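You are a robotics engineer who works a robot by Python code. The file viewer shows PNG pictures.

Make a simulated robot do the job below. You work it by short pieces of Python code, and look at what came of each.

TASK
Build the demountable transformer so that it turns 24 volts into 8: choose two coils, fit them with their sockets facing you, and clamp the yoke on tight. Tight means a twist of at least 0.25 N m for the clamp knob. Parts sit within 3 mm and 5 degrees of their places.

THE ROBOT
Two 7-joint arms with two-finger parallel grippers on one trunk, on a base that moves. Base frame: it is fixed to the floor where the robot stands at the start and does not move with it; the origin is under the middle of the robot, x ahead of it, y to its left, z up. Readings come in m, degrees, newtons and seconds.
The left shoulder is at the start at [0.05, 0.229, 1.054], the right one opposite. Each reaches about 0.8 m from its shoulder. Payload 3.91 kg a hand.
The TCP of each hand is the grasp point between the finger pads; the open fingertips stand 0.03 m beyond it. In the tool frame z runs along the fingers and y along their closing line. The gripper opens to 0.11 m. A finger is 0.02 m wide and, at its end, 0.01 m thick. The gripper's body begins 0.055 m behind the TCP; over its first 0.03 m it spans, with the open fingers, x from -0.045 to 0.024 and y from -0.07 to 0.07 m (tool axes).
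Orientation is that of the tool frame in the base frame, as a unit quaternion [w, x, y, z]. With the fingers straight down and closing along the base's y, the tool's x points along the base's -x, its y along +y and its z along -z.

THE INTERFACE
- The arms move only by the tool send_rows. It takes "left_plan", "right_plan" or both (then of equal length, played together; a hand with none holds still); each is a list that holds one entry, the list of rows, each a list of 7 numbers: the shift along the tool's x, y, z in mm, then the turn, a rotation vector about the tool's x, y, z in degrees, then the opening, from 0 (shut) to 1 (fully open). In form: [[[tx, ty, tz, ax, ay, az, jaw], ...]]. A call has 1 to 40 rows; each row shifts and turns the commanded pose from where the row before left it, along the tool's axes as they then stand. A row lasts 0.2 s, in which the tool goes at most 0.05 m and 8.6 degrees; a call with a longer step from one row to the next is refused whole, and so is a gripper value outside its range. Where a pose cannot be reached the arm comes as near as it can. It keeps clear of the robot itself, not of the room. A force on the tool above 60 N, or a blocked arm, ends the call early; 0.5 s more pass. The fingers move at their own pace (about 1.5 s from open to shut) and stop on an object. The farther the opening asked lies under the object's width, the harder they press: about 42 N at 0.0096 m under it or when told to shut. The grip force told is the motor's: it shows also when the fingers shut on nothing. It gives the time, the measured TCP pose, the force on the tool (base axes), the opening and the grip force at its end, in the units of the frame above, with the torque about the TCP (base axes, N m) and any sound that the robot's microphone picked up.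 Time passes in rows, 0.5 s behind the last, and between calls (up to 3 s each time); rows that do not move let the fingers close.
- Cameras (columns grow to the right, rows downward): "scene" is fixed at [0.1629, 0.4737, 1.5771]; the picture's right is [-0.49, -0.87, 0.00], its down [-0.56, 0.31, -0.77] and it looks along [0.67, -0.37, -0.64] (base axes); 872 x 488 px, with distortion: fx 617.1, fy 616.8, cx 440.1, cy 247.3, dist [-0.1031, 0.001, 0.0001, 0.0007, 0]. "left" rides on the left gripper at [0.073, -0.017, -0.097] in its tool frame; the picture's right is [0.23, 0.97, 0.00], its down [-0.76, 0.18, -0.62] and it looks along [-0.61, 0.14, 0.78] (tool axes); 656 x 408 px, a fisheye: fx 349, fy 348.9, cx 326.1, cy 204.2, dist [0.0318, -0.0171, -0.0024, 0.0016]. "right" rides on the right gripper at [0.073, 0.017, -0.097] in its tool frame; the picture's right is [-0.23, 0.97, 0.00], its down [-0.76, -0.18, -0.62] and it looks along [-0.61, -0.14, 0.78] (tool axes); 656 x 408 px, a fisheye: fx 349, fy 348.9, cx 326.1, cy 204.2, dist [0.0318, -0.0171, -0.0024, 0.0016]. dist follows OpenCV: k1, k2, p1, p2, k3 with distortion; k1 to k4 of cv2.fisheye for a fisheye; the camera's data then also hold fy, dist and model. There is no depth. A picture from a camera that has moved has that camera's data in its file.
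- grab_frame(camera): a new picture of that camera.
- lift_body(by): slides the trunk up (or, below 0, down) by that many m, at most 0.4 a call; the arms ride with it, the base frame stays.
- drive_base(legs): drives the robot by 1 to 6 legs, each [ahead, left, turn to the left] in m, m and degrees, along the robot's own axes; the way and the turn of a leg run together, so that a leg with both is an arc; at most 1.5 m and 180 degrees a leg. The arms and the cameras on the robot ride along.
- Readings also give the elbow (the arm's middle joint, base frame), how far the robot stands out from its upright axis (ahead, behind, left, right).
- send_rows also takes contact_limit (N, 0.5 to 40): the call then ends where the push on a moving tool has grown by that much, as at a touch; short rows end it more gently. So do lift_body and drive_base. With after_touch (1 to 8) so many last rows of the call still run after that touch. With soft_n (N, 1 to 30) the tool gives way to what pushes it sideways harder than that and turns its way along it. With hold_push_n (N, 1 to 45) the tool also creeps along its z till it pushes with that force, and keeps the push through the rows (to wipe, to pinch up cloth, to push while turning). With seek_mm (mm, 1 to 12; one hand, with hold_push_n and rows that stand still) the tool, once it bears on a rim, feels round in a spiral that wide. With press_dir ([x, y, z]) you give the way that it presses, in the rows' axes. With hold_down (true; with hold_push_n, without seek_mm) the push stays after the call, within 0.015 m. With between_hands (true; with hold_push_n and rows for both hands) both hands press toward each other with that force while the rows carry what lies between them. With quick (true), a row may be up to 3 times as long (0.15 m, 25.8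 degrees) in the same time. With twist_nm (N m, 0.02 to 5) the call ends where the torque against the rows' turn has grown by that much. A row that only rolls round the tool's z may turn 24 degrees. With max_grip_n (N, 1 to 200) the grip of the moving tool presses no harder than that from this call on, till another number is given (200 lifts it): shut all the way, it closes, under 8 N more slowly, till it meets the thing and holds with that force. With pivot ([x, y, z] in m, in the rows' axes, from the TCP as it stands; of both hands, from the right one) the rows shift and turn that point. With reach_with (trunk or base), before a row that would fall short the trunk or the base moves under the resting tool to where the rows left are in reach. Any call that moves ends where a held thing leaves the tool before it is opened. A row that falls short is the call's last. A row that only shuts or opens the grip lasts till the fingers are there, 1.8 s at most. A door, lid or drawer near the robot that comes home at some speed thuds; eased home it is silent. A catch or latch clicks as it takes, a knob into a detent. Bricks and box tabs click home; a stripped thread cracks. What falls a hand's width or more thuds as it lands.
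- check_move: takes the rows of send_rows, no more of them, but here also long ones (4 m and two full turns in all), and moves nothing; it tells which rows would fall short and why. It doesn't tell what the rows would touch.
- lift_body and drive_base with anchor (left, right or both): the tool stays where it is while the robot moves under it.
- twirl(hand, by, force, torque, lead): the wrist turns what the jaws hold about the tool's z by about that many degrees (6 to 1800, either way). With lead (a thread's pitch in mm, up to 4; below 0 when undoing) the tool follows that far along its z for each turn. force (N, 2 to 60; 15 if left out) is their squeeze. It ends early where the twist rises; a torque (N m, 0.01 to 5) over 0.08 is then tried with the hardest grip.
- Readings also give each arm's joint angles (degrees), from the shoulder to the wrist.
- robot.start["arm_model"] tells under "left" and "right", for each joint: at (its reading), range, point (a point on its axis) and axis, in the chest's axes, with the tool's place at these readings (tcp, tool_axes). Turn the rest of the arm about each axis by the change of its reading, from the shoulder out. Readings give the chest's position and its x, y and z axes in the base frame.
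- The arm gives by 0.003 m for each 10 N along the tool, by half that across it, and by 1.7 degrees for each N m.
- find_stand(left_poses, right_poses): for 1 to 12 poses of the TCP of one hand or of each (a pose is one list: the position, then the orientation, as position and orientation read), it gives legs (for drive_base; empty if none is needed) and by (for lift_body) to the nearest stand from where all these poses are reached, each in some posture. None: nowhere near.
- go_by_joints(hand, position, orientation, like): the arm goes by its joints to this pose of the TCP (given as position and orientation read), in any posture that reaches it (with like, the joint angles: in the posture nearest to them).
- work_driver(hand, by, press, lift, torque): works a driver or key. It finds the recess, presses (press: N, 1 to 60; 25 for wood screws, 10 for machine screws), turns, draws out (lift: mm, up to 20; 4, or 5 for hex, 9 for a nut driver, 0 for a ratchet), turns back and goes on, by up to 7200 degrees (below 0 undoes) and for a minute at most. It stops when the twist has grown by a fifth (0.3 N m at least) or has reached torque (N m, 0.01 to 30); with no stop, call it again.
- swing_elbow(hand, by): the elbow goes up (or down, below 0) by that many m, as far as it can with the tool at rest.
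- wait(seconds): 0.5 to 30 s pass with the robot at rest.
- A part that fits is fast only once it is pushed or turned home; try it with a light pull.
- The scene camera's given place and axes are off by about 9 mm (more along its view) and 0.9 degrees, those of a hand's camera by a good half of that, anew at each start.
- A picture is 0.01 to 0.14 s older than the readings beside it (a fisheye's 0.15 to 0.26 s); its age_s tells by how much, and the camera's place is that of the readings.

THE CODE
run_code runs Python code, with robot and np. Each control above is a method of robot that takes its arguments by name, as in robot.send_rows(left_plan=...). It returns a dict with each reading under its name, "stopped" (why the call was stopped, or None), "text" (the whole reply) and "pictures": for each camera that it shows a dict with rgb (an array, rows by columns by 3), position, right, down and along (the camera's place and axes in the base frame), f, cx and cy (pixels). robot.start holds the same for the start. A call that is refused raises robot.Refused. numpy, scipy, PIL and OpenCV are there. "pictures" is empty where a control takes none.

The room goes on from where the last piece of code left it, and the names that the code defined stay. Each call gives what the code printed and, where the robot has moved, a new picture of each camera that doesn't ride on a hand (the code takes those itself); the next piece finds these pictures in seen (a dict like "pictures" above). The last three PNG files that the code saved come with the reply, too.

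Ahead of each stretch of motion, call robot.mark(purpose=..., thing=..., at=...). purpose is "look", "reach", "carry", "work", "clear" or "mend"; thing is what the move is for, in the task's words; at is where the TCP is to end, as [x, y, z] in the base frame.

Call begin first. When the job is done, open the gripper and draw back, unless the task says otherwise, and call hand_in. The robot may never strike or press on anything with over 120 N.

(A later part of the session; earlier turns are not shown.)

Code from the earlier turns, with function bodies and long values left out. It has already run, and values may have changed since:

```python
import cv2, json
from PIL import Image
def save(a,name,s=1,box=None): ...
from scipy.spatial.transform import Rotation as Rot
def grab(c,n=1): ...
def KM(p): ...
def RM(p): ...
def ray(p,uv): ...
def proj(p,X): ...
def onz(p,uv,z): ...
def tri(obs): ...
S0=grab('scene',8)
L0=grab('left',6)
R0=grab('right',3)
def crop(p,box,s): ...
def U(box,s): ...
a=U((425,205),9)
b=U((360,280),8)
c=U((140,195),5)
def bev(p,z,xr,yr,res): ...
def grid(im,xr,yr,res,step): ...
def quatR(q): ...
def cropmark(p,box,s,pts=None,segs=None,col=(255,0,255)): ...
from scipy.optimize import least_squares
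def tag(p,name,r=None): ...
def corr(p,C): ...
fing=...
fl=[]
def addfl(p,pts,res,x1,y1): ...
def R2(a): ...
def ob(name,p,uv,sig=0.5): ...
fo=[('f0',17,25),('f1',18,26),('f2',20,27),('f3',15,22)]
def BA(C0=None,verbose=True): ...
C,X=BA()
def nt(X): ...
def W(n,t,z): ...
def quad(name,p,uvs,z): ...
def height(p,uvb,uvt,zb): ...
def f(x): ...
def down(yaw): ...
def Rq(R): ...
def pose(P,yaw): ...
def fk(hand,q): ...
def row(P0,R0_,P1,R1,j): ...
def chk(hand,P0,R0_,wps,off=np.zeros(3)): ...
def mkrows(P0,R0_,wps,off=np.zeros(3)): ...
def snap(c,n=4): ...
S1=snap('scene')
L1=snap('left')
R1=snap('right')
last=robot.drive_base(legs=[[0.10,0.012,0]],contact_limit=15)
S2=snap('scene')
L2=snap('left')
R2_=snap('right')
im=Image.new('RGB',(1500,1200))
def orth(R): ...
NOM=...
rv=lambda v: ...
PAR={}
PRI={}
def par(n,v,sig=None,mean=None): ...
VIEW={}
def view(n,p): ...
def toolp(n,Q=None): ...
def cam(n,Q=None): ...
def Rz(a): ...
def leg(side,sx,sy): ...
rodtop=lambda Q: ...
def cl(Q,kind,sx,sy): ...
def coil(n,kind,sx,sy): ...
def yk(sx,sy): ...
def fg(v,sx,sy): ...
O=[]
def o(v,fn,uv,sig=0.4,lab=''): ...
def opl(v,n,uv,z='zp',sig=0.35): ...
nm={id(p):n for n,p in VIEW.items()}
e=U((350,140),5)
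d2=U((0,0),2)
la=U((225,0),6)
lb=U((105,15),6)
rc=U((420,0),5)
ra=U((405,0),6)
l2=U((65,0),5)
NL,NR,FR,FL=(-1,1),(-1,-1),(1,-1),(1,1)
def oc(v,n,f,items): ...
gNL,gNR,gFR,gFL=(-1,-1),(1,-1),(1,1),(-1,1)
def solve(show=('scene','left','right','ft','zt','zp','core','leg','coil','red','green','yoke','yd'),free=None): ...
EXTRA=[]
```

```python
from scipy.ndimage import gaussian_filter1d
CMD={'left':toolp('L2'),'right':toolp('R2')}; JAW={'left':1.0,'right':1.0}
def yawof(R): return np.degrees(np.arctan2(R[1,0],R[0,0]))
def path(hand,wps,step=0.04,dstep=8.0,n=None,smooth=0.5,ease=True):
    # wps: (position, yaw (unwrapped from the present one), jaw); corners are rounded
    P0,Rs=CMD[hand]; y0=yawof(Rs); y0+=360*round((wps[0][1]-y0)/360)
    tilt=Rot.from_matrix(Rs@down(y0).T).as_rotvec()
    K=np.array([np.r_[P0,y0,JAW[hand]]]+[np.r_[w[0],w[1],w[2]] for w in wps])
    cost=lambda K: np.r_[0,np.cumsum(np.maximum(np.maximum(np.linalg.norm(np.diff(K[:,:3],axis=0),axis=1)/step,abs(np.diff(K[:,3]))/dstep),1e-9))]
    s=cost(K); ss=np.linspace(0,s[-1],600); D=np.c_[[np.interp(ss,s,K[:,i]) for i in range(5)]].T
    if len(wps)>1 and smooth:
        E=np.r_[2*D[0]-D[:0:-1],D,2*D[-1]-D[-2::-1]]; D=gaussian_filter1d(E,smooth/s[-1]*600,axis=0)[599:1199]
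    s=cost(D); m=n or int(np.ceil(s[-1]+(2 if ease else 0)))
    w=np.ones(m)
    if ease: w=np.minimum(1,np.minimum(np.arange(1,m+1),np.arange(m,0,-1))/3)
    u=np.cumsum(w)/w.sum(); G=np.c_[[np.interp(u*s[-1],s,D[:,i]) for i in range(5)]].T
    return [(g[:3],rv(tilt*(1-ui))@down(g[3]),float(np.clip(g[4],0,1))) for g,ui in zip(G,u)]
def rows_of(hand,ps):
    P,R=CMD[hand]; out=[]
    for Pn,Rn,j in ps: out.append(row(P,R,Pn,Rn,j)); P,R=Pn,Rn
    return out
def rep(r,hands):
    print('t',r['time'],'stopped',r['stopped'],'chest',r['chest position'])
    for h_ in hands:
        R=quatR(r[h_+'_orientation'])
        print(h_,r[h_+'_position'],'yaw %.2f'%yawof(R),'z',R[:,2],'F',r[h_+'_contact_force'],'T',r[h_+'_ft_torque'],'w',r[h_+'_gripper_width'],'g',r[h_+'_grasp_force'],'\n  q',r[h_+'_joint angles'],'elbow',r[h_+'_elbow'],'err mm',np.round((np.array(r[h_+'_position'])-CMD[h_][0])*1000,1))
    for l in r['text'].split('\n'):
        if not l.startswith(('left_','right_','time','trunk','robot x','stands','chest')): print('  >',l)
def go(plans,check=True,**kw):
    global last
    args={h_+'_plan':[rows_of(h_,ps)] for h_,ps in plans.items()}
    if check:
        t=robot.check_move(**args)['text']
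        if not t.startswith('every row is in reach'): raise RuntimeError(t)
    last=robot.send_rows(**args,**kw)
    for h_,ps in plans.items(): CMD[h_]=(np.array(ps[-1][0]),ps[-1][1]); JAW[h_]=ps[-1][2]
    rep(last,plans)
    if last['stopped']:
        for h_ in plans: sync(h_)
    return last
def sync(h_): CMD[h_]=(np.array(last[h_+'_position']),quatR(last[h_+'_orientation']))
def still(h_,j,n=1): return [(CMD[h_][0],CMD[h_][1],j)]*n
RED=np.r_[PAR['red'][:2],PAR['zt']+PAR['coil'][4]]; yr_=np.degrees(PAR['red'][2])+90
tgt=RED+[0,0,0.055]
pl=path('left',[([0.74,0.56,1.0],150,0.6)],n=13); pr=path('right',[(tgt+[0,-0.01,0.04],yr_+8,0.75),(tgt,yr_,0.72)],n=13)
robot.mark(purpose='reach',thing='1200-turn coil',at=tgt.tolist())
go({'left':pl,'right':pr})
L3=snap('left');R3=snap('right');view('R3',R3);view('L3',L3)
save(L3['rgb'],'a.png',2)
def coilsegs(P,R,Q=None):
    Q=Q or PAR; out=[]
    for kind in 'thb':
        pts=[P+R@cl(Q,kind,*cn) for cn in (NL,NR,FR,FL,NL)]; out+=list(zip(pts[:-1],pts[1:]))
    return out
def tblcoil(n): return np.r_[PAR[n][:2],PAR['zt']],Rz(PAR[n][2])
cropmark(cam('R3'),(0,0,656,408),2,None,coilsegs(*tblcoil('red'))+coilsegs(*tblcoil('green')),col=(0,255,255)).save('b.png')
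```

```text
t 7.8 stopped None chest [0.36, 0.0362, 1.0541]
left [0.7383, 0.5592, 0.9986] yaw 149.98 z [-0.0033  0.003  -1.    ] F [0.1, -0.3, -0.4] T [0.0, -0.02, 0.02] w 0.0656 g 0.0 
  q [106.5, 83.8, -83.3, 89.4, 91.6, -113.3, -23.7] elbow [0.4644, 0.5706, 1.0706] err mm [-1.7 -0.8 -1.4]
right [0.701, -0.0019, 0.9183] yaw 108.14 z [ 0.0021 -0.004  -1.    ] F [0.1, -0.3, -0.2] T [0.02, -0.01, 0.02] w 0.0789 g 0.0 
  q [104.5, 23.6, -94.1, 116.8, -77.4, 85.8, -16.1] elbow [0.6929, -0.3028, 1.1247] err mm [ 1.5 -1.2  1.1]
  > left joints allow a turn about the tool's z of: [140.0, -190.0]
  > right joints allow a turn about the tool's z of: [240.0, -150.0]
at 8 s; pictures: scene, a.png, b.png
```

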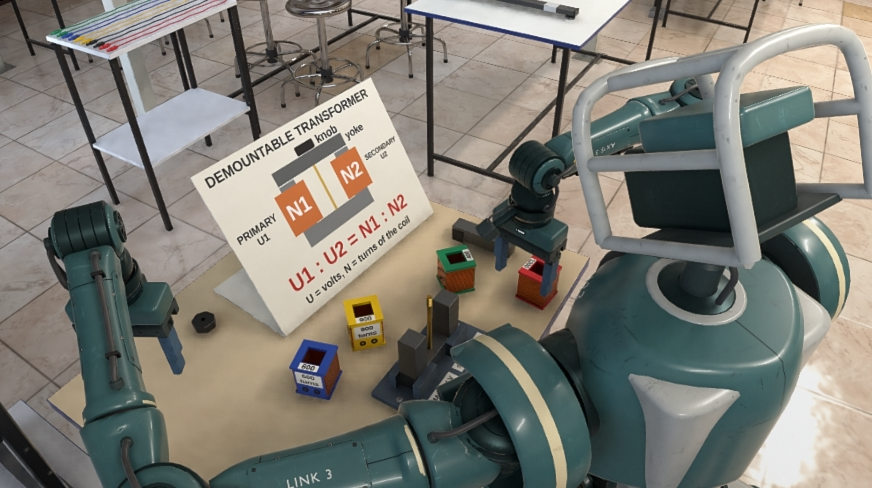

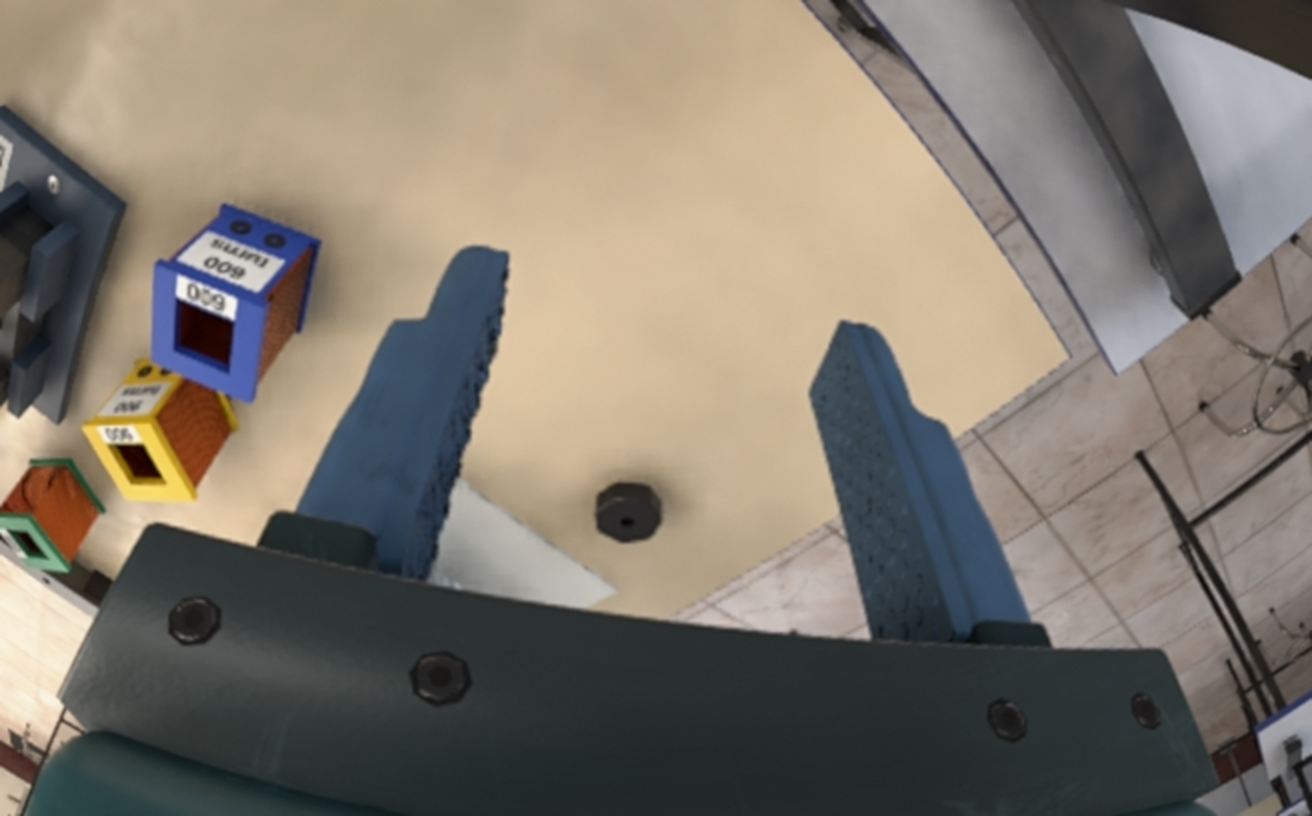

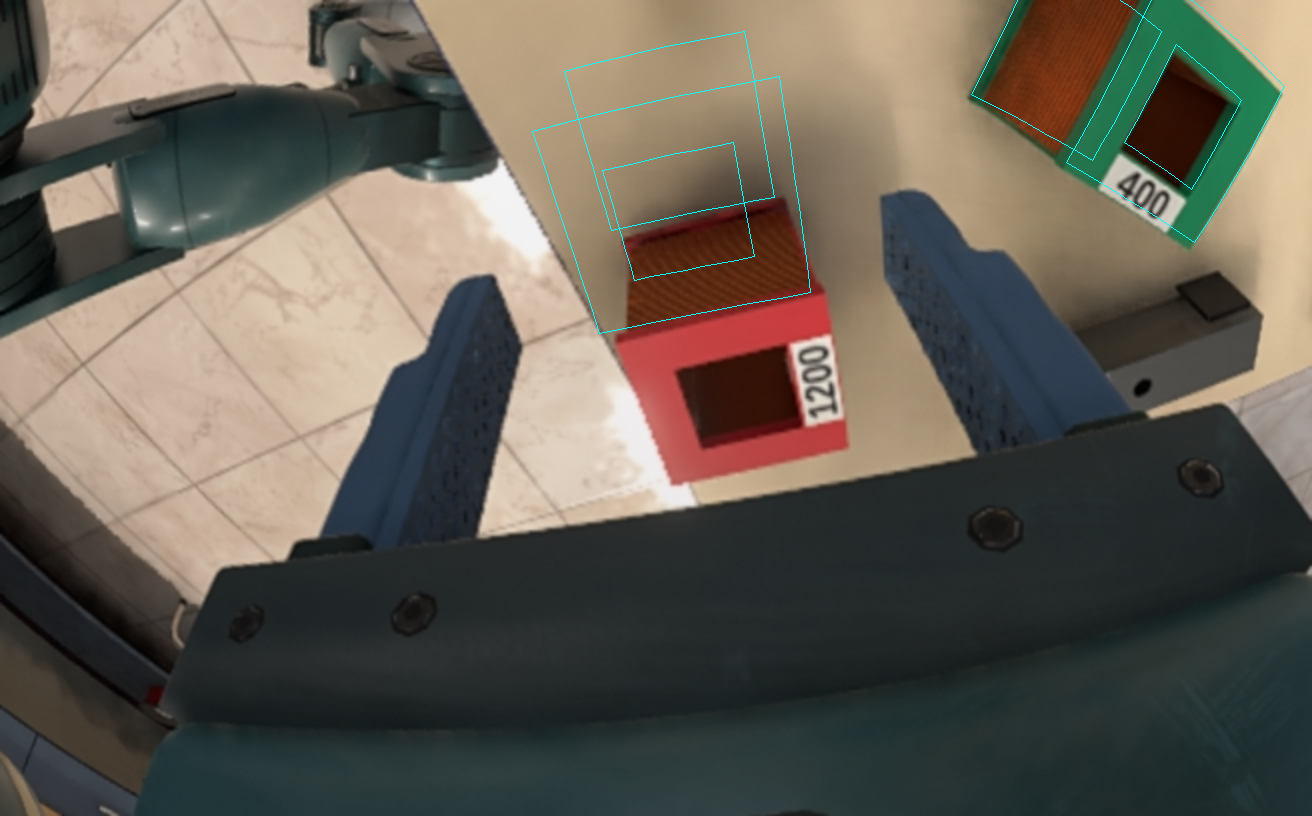

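```python
R3b=snap('right'); S3=snap('scene')
print(np.abs(R3b['rgb'].astype(float)-R3['rgb'])[90:250,300:430].mean())
crop(R3b,(230,80,470,260),6).save('a.png')
crop(R3b,(470,0,656,215),6).save('b.png')
crop(S3,(425,200,585,330),8).save('c.png')
```

```text
3.781298076923077
at 8 s; pictures: a.png, b.png, c.png
```

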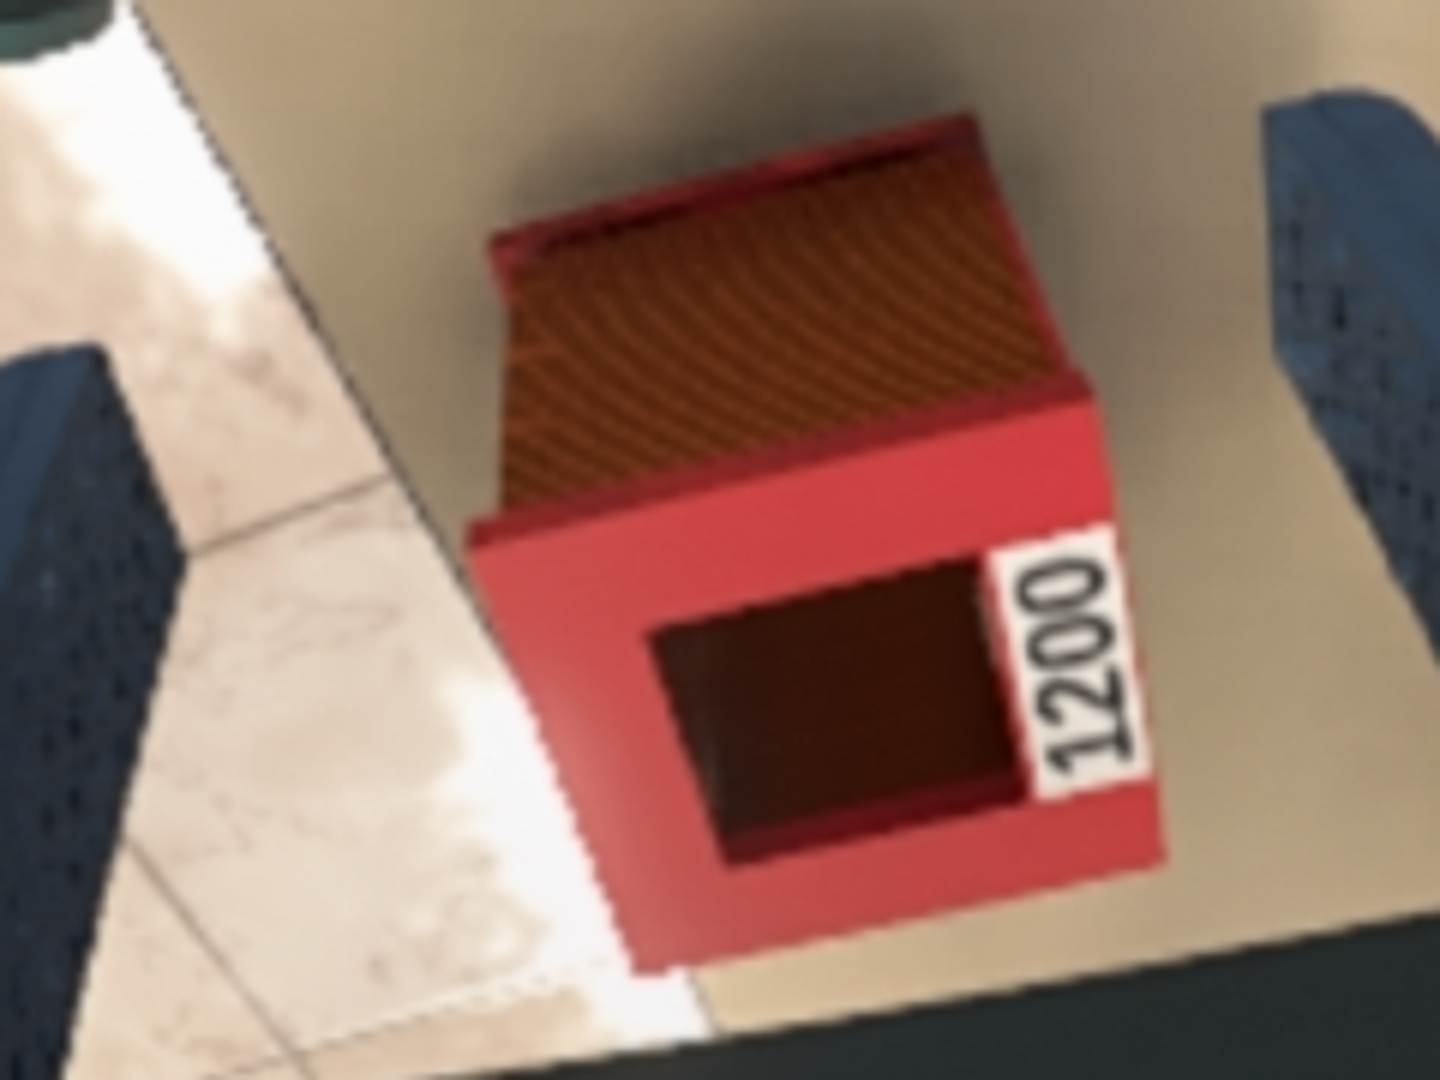

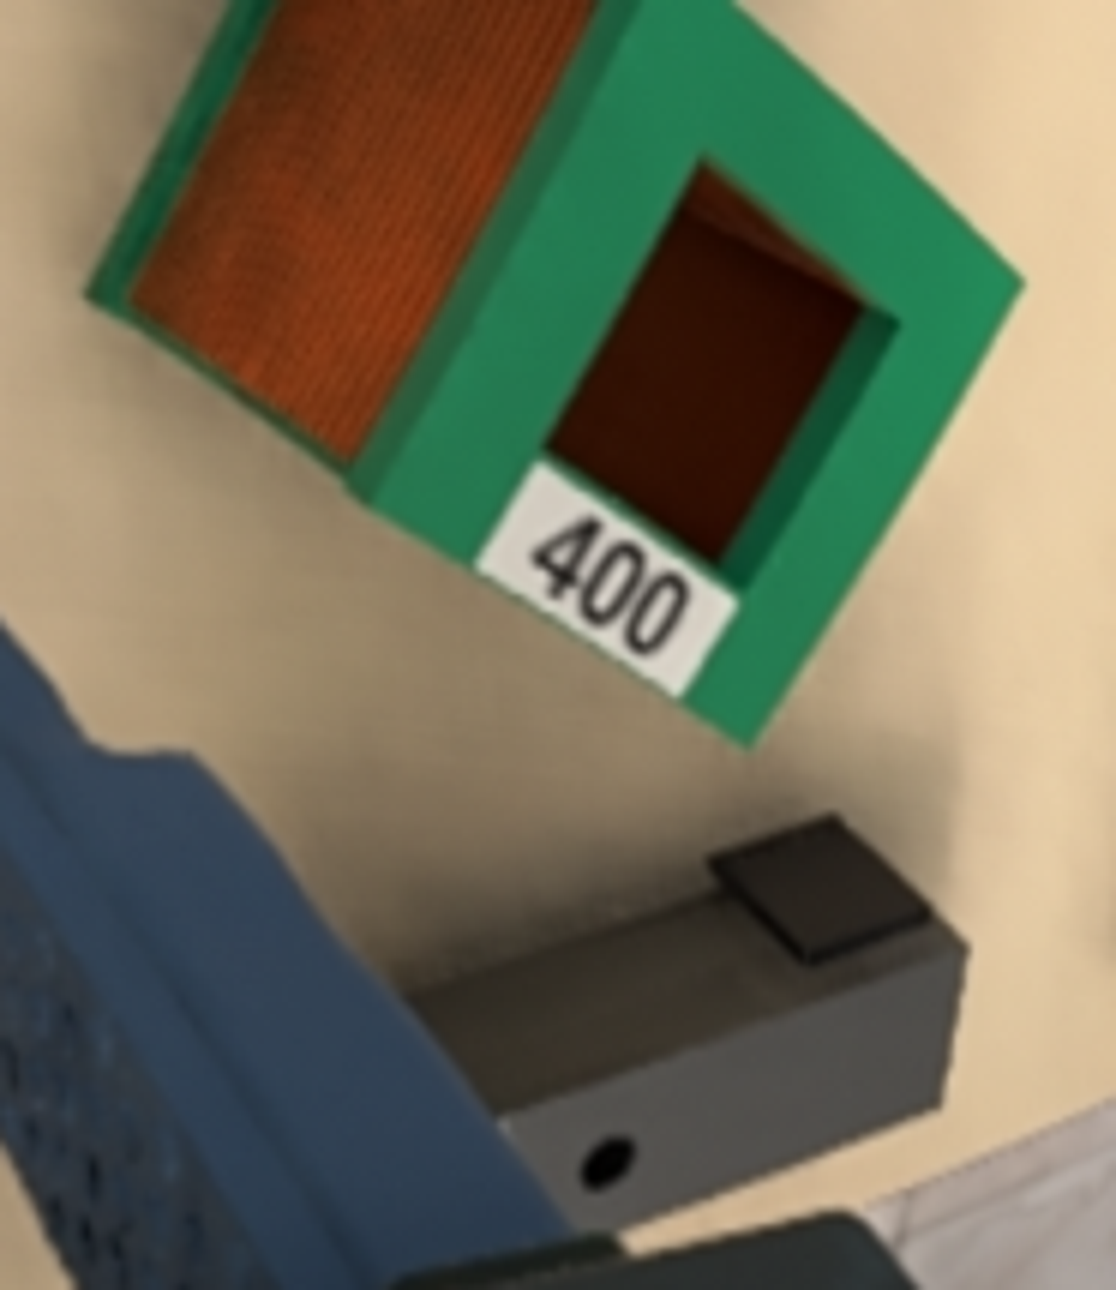

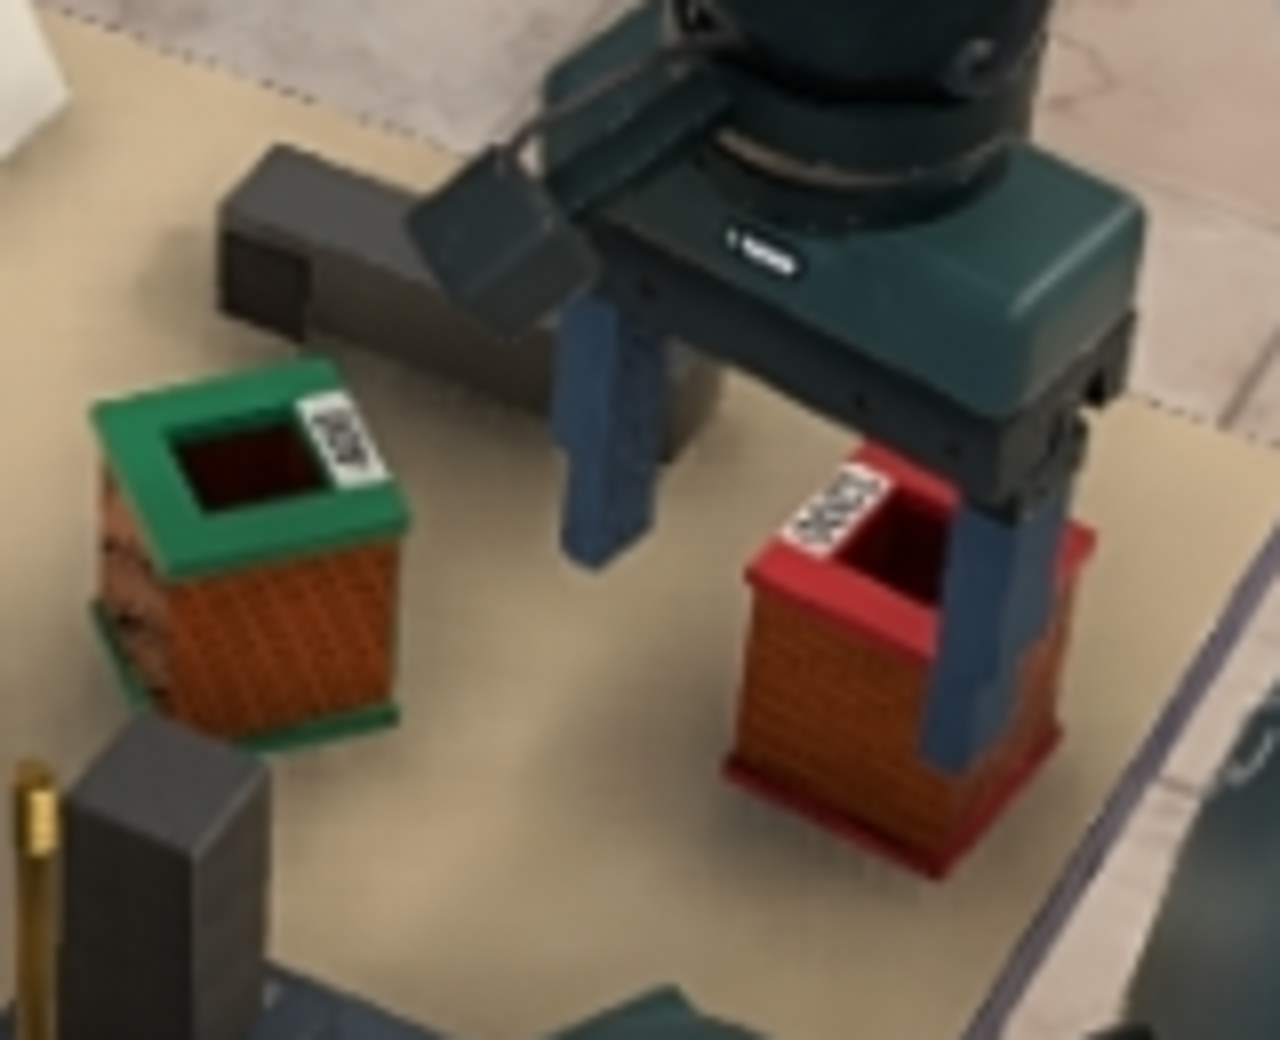

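```python
print(R3['position'],R3b['position'],R3['along'],R3b['along'],robot.grab_frame(camera='right').keys())
view('R3',R3b)
e1=U((230,80),6);e2=U((470,0),6);e3=U((425,200),8)
par('red2',[0.72,-0.06,np.radians(18)])
oc('R3','red2',e1,[('t',NL,(468,551)),('t',FL,(1097,398)),('t',FR,(1167,860)),('t',NR,(633,980)),('h',NL,(646,634)),('h',NR,(727,868)),('h',FR,(1030,800)),('h',FL,(980,552)),('b',NL,(489,233)),('b',FL,(972,110))])
oc('S0','red2',e3,[('t',FL,(745,570)),('t',NR,(1098,535)),('b',NL,(938,883)),('b',FL,(722,776))])
oc('R3','green',e2,[('t',gFL,(1027,284)),('t',gFR,(750,753)),('t',gNR,(367,504)),('h',gNL,(703,152)),('h',gFL,(902,321)),('h',gNR,(542,450)),('b',gNR,(83,297))])
o('R3',yk(0,0),e2(608,1164),0.5,'yoke');o('R3',yk(*FL),e2(970,946),0.6,'yoke');o('R3',yk(*FR),e2(943,1105),0.6,'yoke')
o('R3',fg('R3',1,1),e1(1260,106),1.0,'f');o('R3',fg('R3',-1,1),e1(1273,355),1.0,'f');o('R3',fg('R3',1,-1),e1(101,343),1.0,'f');o('R3',fg('R3',-1,-1),e1(190,557),1.0,'f')
solve(show=('scene','left','right','ft','zt','core','leg','coil','red2','green','yoke','yd'))
```

```text
[0.6939 0.0723 1.0148] [0.6939 0.0723 1.0148] [ 0.0543 -0.6225 -0.7807] [ 0.0543 -0.6225 -0.7807] dict_keys(['stopped', 'text', 'taken', 'pictures'])
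chi2 345.67887589331394 dof 316
scene [ 0.0009  0.0097 -0.0218 -0.0113  0.0176  0.0132] sd(1e-3) [1.72 1.78 1.52 1.71 1.75 1.52]
left [-0.0027 -0.0046  0.0056 -0.0062 -0.0053  0.0036] sd(1e-3) [0.38 0.69 1.13 1.69 1.68 1.42]
right [-0.0082  0.0046  0.0034 -0.0188  0.0033 -0.0031] sd(1e-3) [0.31 0.68 1.11 1.79 1.6  1.4 ]
ft [0.0096 0.0009 0.0301] sd(1e-3) [0.14 0.3  0.97]
zt [0.8009] sd(1e-3) [1.31]
core [0.6869 0.1811 0.9113 0.5025] sd(1e-3) [0.51 0.36 1.3  2.94]
leg [0.0146 0.0145 0.0478 0.0435] sd(1e-3) [0.13 0.12 0.16 0.58]
coil [0.0278 0.0281 0.0153 0.0151 0.0628] sd(1e-3) [0.09 0.1  0.1  0.11 0.32]
red2 [ 0.723  -0.0537  0.385 ] sd(1e-3) [0.46 0.5  4.32]
green [ 0.8258  0.0479 -1.7994] sd(1e-3) [0.51 0.4  3.12]
yoke [ 0.8919 -0.0565  0.4929] sd(1e-3) [0.69 0.5  3.99]
yd [0.0624 0.0144 0.031 ] sd(1e-3) [0.29 0.22 0.53]
  out S0 red2t [518. 271.] [-2.3  2.6]
  out S0 red2t [562. 266.] [-1.7  2.7]
  out S0 red2b [542. 310.] [-2.2  3.2]
  out S0 red2b [515. 296.] [-2.3  2.7]
  out R2 f2 [230. 171.] [ 2.2 -0.3]
  out L1 redb [143.  40.] [ 1.4 -0.7]
at 8 s; pictures: none, as the robot has not moved
```

```python
def redc(p,box):
    im=p['rgb'][box[1]:box[3],box[0]:box[2]].astype(float); m=(im[...,0]>130)&(im[...,0]>2.2*im[...,1])&(im[...,2]>0.8*im[...,1]); y,x=np.nonzero(m); return round(x.mean()+box[0],2),round(y.mean()+box[1],2),len(x),p['age_s']
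print(redc(R3,(250,50,470,280)),redc(R3b,(250,50,470,280)),redc(S3,(490,220,600,340)))
p=grab('right');print(redc(p,(250,50,470,280)))
last=robot.wait(seconds=1.0); rep(last,['right'])
for i in range(3): print(redc(grab('right'),(250,50,470,280)),redc(grab('scene'),(490,220,600,340)))
R4=snap('right');S4=snap('scene')
crop(R4,(230,80,470,280),6).save('a.png');crop(S4,(425,200,585,330),8).save('c.png')
```

```text
(np.float64(364.87), np.float64(187.85), 3866, 0.237) (np.float64(364.86), np.float64(187.13), 3947, 0.237) (np.float64(533.53), np.float64(271.17), 161, 0.05)
(np.float64(364.8), np.float64(187.51), 3886, 0.237)
t 8.9 stopped None chest [0.3601, 0.0362, 1.0541]
right [0.7009, -0.0021, 0.9184] yaw 108.14 z [ 0.0004 -0.0028 -1.    ] F [-0.3, 1.2, -0.4] T [-0.02, 0.02, 0.01] w 0.0789 g 0.0 
  q [104.5, 23.6, -94.1, 116.9, -77.4, 85.8, -16.2] elbow [0.6929, -0.3028, 1.1247] err mm [ 1.4 -1.4  1.2]
(np.float64(376.94), np.float64(204.14), 2783, 0.238) (np.float64(535.29), np.float64(271.28), 136, 0.051)
(np.float64(377.22), np.float64(203.38), 2811, 0.238) (np.float64(535.29), np.float64(271.28), 136, 0.051)
(np.float64(377.12), np.float64(201.63), 3013, 0.238) (np.float64(535.29), np.float64(271.28), 136, 0.051)
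at 9 s; pictures: scene, a.png, c.png
```

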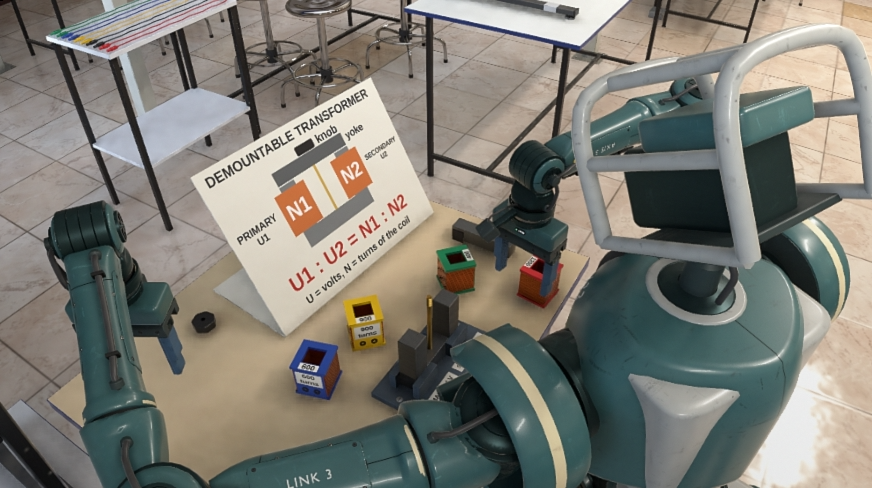

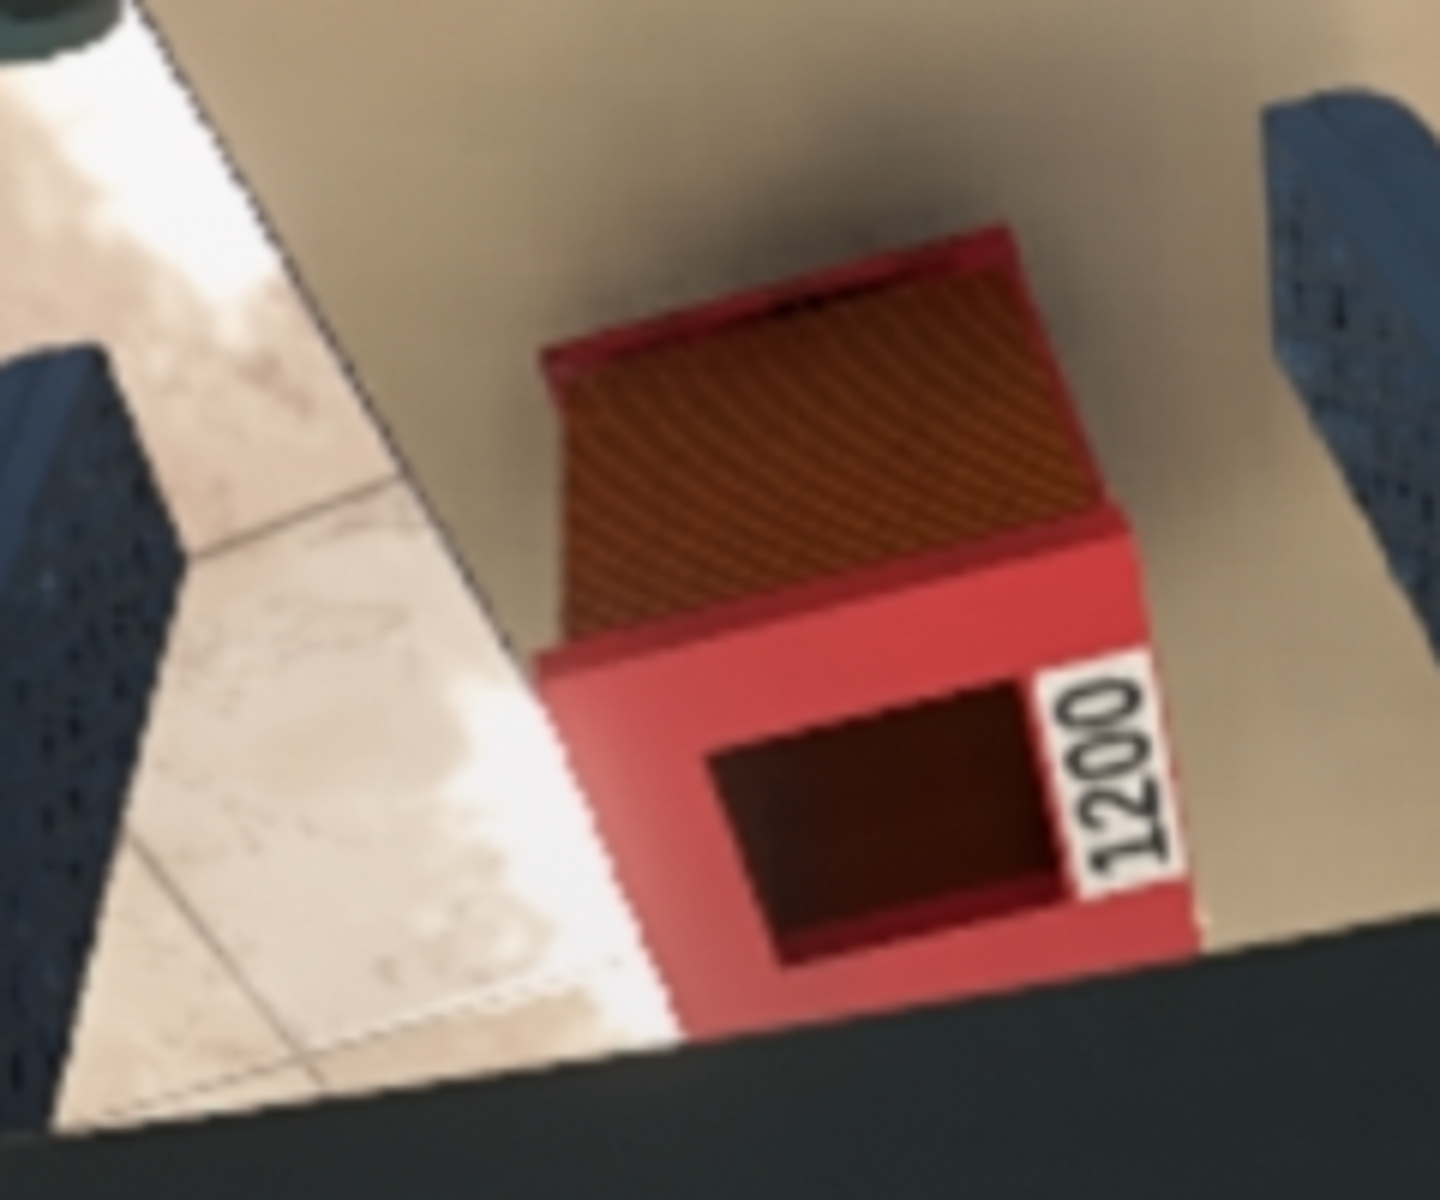

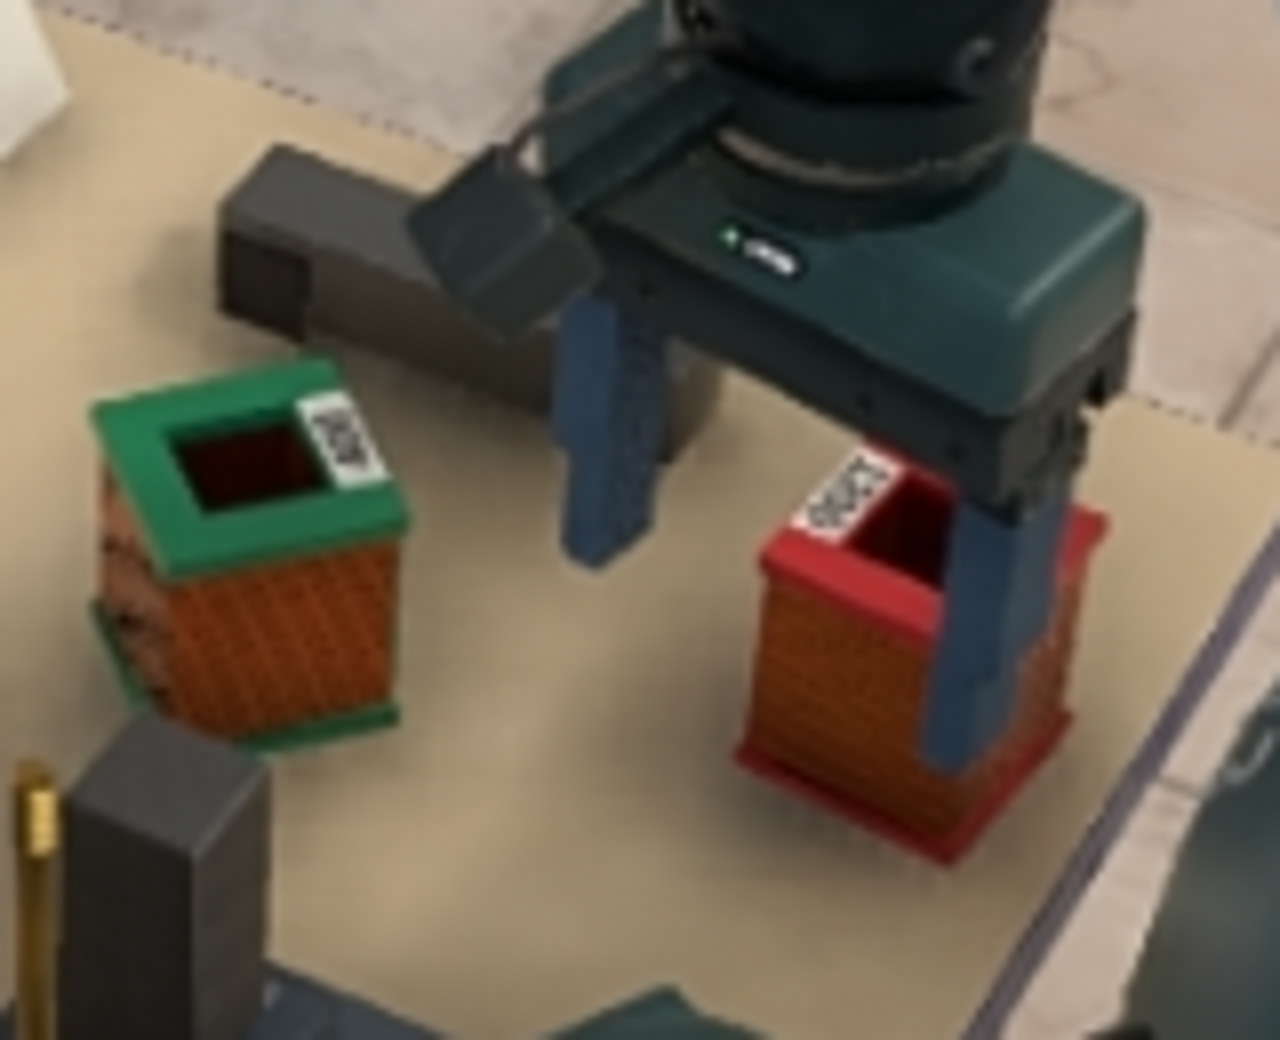

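```python
def lk(p,q,uvs,win=15):
    g=lambda p: cv2.cvtColor(p['rgb'],cv2.COLOR_RGB2GRAY)
    A,B=g(p),g(q); B=np.clip(B*(A.mean()/B.mean()),0,255).astype(np.uint8)
    return cv2.calcOpticalFlowPyrLK(A,B,np.array(uvs,np.float32).reshape(-1,1,2),None,winSize=(win,win),maxLevel=1)[0].reshape(-1,2)
keep=[q for q in O if q[0]=='R3' and not q[4].startswith('red2')]
O[:]=[q for q in O if q[0]!='R3' and not q[4].startswith('red2')]
view('R3',R4)
nu=lk(R3b,R4,[q[2] for q in keep]); print((nu-[q[2] for q in keep]).round(1).tolist())
for q,u in zip(keep,nu): o('R3',q[1],q[2] if q[4]=='f' else u,q[3],q[4])
oc('R3','red2',e1,[('t',NL,(537,686)),('t',FL,(1136,531)),('h',NL,(705,755)),('h',NR,(783,970)),('h',FR,(1072,903)),('h',FL,(1022,675)),('b',NL,(540,346)),('b',FL,(1007,221))])
oc('S0','red2',e3,[('t',FL,(759,553)),('t',NR,(1112,517)),('b',NL,(952,865)),('b',FL,(736,760))])
L3=snap('left');view('L3',L3)
solve(show=('scene','left','right','ft','zt','core','leg','coil','red2','green','yoke','yd','vR3'))
print(toolp('R3')[0]-CMD['right'][0])
```

```text
[[0.8, -2.2], [1.2, -1.8], [1.1, -1.7], [0.5, -2.1], [1.0, -2.4], [1.0, -2.0], [0.8, -1.3], [1.5, -1.3], [1.3, -1.7], [1.5, -1.5], [-0.0, 0.0], [0.3, 2.2], [0.0, -0.0], [0.0, 0.4]]
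chi2 197.4644243714479 dof 312
scene [-0.      0.0094 -0.0221 -0.0118  0.0183  0.0119] sd(1e-3) [1.69 1.78 1.51 1.7  1.7  1.45]
left [-0.0028 -0.0046  0.0061 -0.0055 -0.0047  0.0035] sd(1e-3) [0.38 0.69 1.11 1.69 1.66 1.41]
right [-0.0082  0.0046  0.0042 -0.0176  0.0032 -0.0016] sd(1e-3) [0.31 0.68 1.1  1.81 1.6  1.37]
ft [0.0095 0.0006 0.0301] sd(1e-3) [0.14 0.29 0.97]
zt [0.8003] sd(1e-3) [1.28]
core [0.687  0.1811 0.911  0.5029] sd(1e-3) [0.5  0.36 1.28 2.93]
leg [0.0146 0.0145 0.0478 0.0436] sd(1e-3) [0.13 0.12 0.16 0.58]
coil [0.0277 0.0281 0.0152 0.0151 0.063 ] sd(1e-3) [0.08 0.1  0.09 0.11 0.31]
red2 [ 0.73   -0.0669  0.4019] sd(1e-3) [0.43 0.47 4.56]
green [ 0.8259  0.0483 -1.7985] sd(1e-3) [0.49 0.39 3.01]
yoke [ 0.8921 -0.0562  0.4938] sd(1e-3) [0.65 0.47 3.9 ]
yd [0.0625 0.0144 0.0309] sd(1e-3) [0.27 0.22 0.52]
vR3 [ 0.0002  0.0001 -0.0004  0.0002 -0.0005  0.0002] sd(1e-3) [0.35 0.35 0.37 1.13 1.13 1.08]
  out L1 redb [143.  40.] [ 1.5 -0.7]
[ 0.0015 -0.0013  0.0005]
at 9 s; pictures: none, as the robot has not moved
```

```python
CMD['right']=toolp('R3')
RED=np.r_[PAR['red2'][:2],PAR['zt']+PAR['coil'][4]]; yr_=np.degrees(PAR['red2'][2])+90
robot.mark(purpose='reach',thing='1200-turn coil',at=(RED+[0,0,0.003]).tolist())
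def settle(ps,n=2): return ps+[ps[-1]]*n
go({'right':settle(path('right',[(RED+[0,0,0.043],yr_,0.72)]))})
R5=snap('right');view('R5',R5)
cropmark(cam('R5'),(150,0,550,250),3.5,None,coilsegs(*tblcoil('red2')),col=(0,255,255)).save('b.png')
```

```text
t 10.2 stopped None chest [0.3601, 0.0362, 1.054]
right [0.7273, -0.0657, 0.904] yaw 113.16 z [ 0.0011  0.0017 -1.    ] F [-0.7, 0.1, -0.1] T [0.01, 0.0, 0.02] w 0.0789 g 0.0 
  q [102.2, 35.6, -95.5, 118.5, -80.4, 86.7, -31.4] elbow [0.6655, -0.357, 1.1089] err mm [-2.7  1.2 -2.4]
  > right joints allow a turn about the tool's z of: [230.0, -140.0]
at 10 s; pictures: scene, b.png
```

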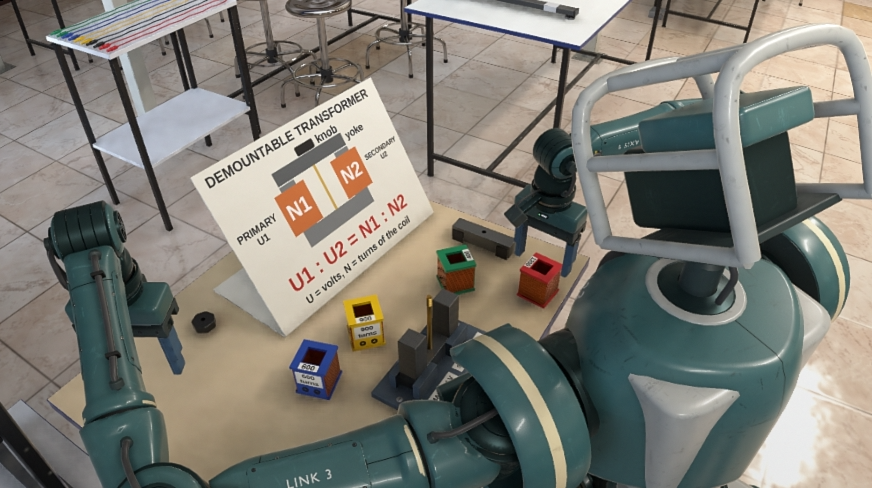

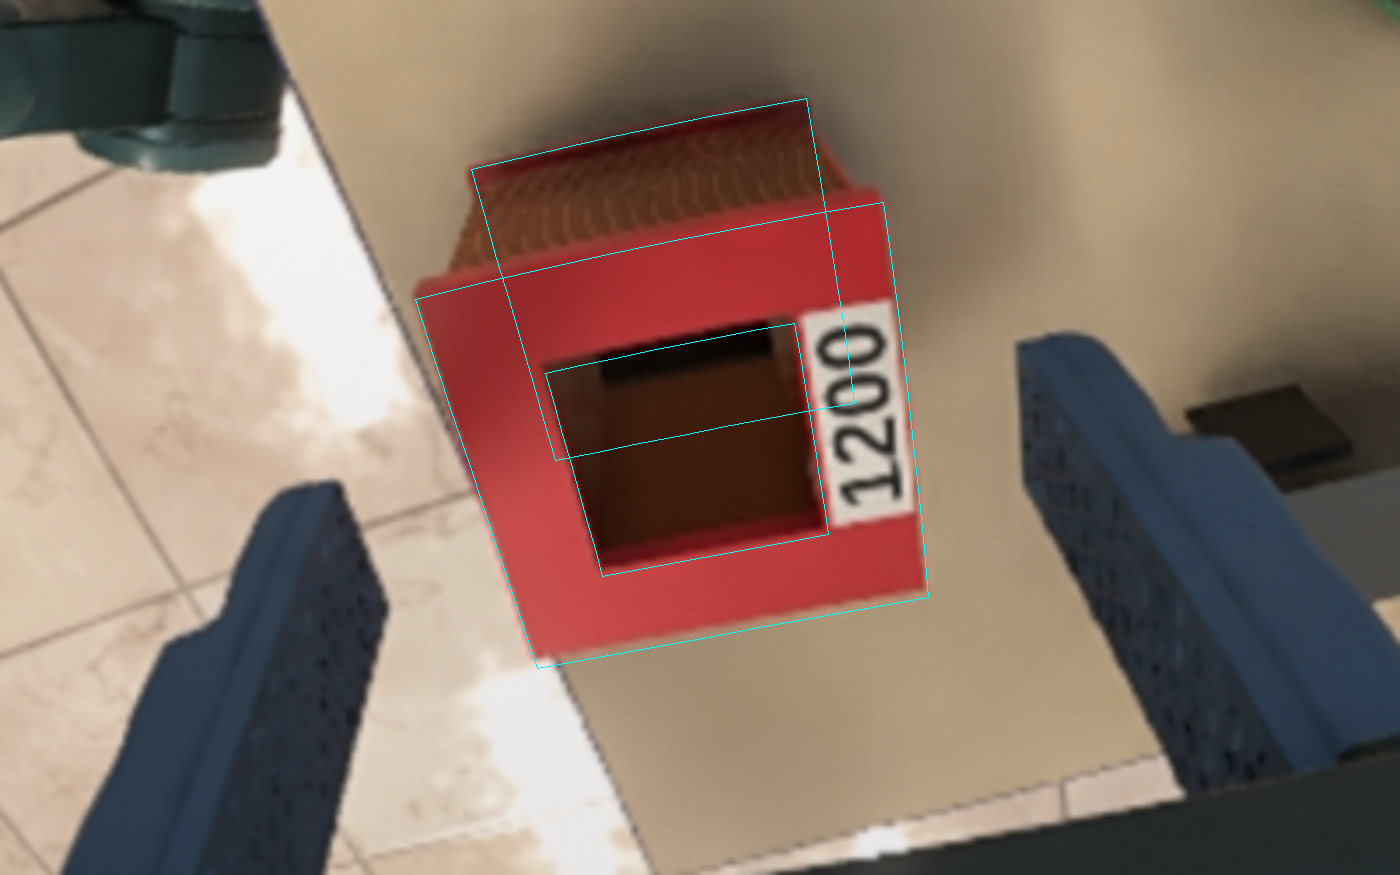

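```python
e=U((150,0),3.5)
oc('R5','red2',e,[('h',NL,(541,366)),('h',FL,(795,316)),('h',FR,(827,529)),('h',NR,(602,570)),('t',NR,(534,659)),('t',FR,(925,590)),('t',FL,(884,201)),('t',NL,(414,294)),('b',NL,(468,167)),('b',FL,(806,98))])
solve(show=('right','zt','core','coil','red2','vR5'))
RED=np.r_[PAR['red2'][:2],PAR['zt']+PAR['coil'][4]]; yr_=np.degrees(PAR['red2'][2])+90
CMD['right']=(CMD['right'][0]*0.3+toolp('R5')[0]*0.7,CMD['right'][1])
go({'right':settle(path('right',[(RED+[0,0,0.003],yr_,0.72)],step=0.025),1)})
R6=snap('right',2)
go({'right':still('right',0.0,2)},max_grip_n=30)
R7=snap('right');view('R7',R7)
crop(R6,(150,60,550,310),3).save('a.png')
cropmark(cam('R7'),(150,60,550,310),3.5,None,coilsegs(*tblcoil('red2')),col=(0,255,255)).save('b.png')
```

```text
chi2 220.61804635726148 dof 332
right [-0.0082  0.0047  0.0042 -0.0171  0.0036 -0.0014] sd(1e-3) [0.29 0.67 1.06 1.61 1.47 1.34]
zt [0.8001] sd(1e-3) [1.26]
core [0.687  0.1812 0.9109 0.5027] sd(1e-3) [0.48 0.35 1.27 2.92]
coil [0.0278 0.0279 0.0153 0.0151 0.0631] sd(1e-3) [0.08 0.09 0.08 0.09 0.3 ]
red2 [ 0.7299 -0.0667  0.3984] sd(1e-3) [0.34 0.41 2.71]
vR5 [ 0.0001 -0.0002  0.0005 -0.     -0.0004  0.0003] sd(1e-3) [0.28 0.31 0.38 1.14 1.16 1.18]
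  out L1 redb [143.  40.] [ 1.6 -0.8]
t 11.2 stopped None chest [0.3601, 0.0362, 1.0534]
right [0.7298, -0.0666, 0.8653] yaw 112.59 z [ 0.0011  0.0017 -1.    ] F [0.1, -0.7, -0.1] T [0.02, -0.02, -0.03] w 0.0789 g 0.1 
  q [99.4, 35.5, -99.7, 118.9, -85.3, 82.6, -30.5] elbow [0.6692, -0.3587, 1.0914] err mm [-0.1  0.1 -0.9]
  > right joints allow a turn about the tool's z of: [200.0, -140.0]
t 12.8 stopped None chest [0.3601, 0.0362, 1.0534]
right [0.73, -0.0665, 0.8653] yaw 112.59 z [ 0.0011  0.0017 -1.    ] F [0.5, 0.3, 0.5] T [0.05, 0.07, 0.01] w 0.0559 g 24.5 
  q [99.4, 35.5, -99.7, 118.9, -85.3, 82.6, -30.5] elbow [0.6692, -0.3587, 1.0914] err mm [ 0.1  0.2 -0.9]
  > right joints allow a turn about the tool's z of: [200.0, -140.0]
at 13 s; pictures: scene, a.png, b.png
```

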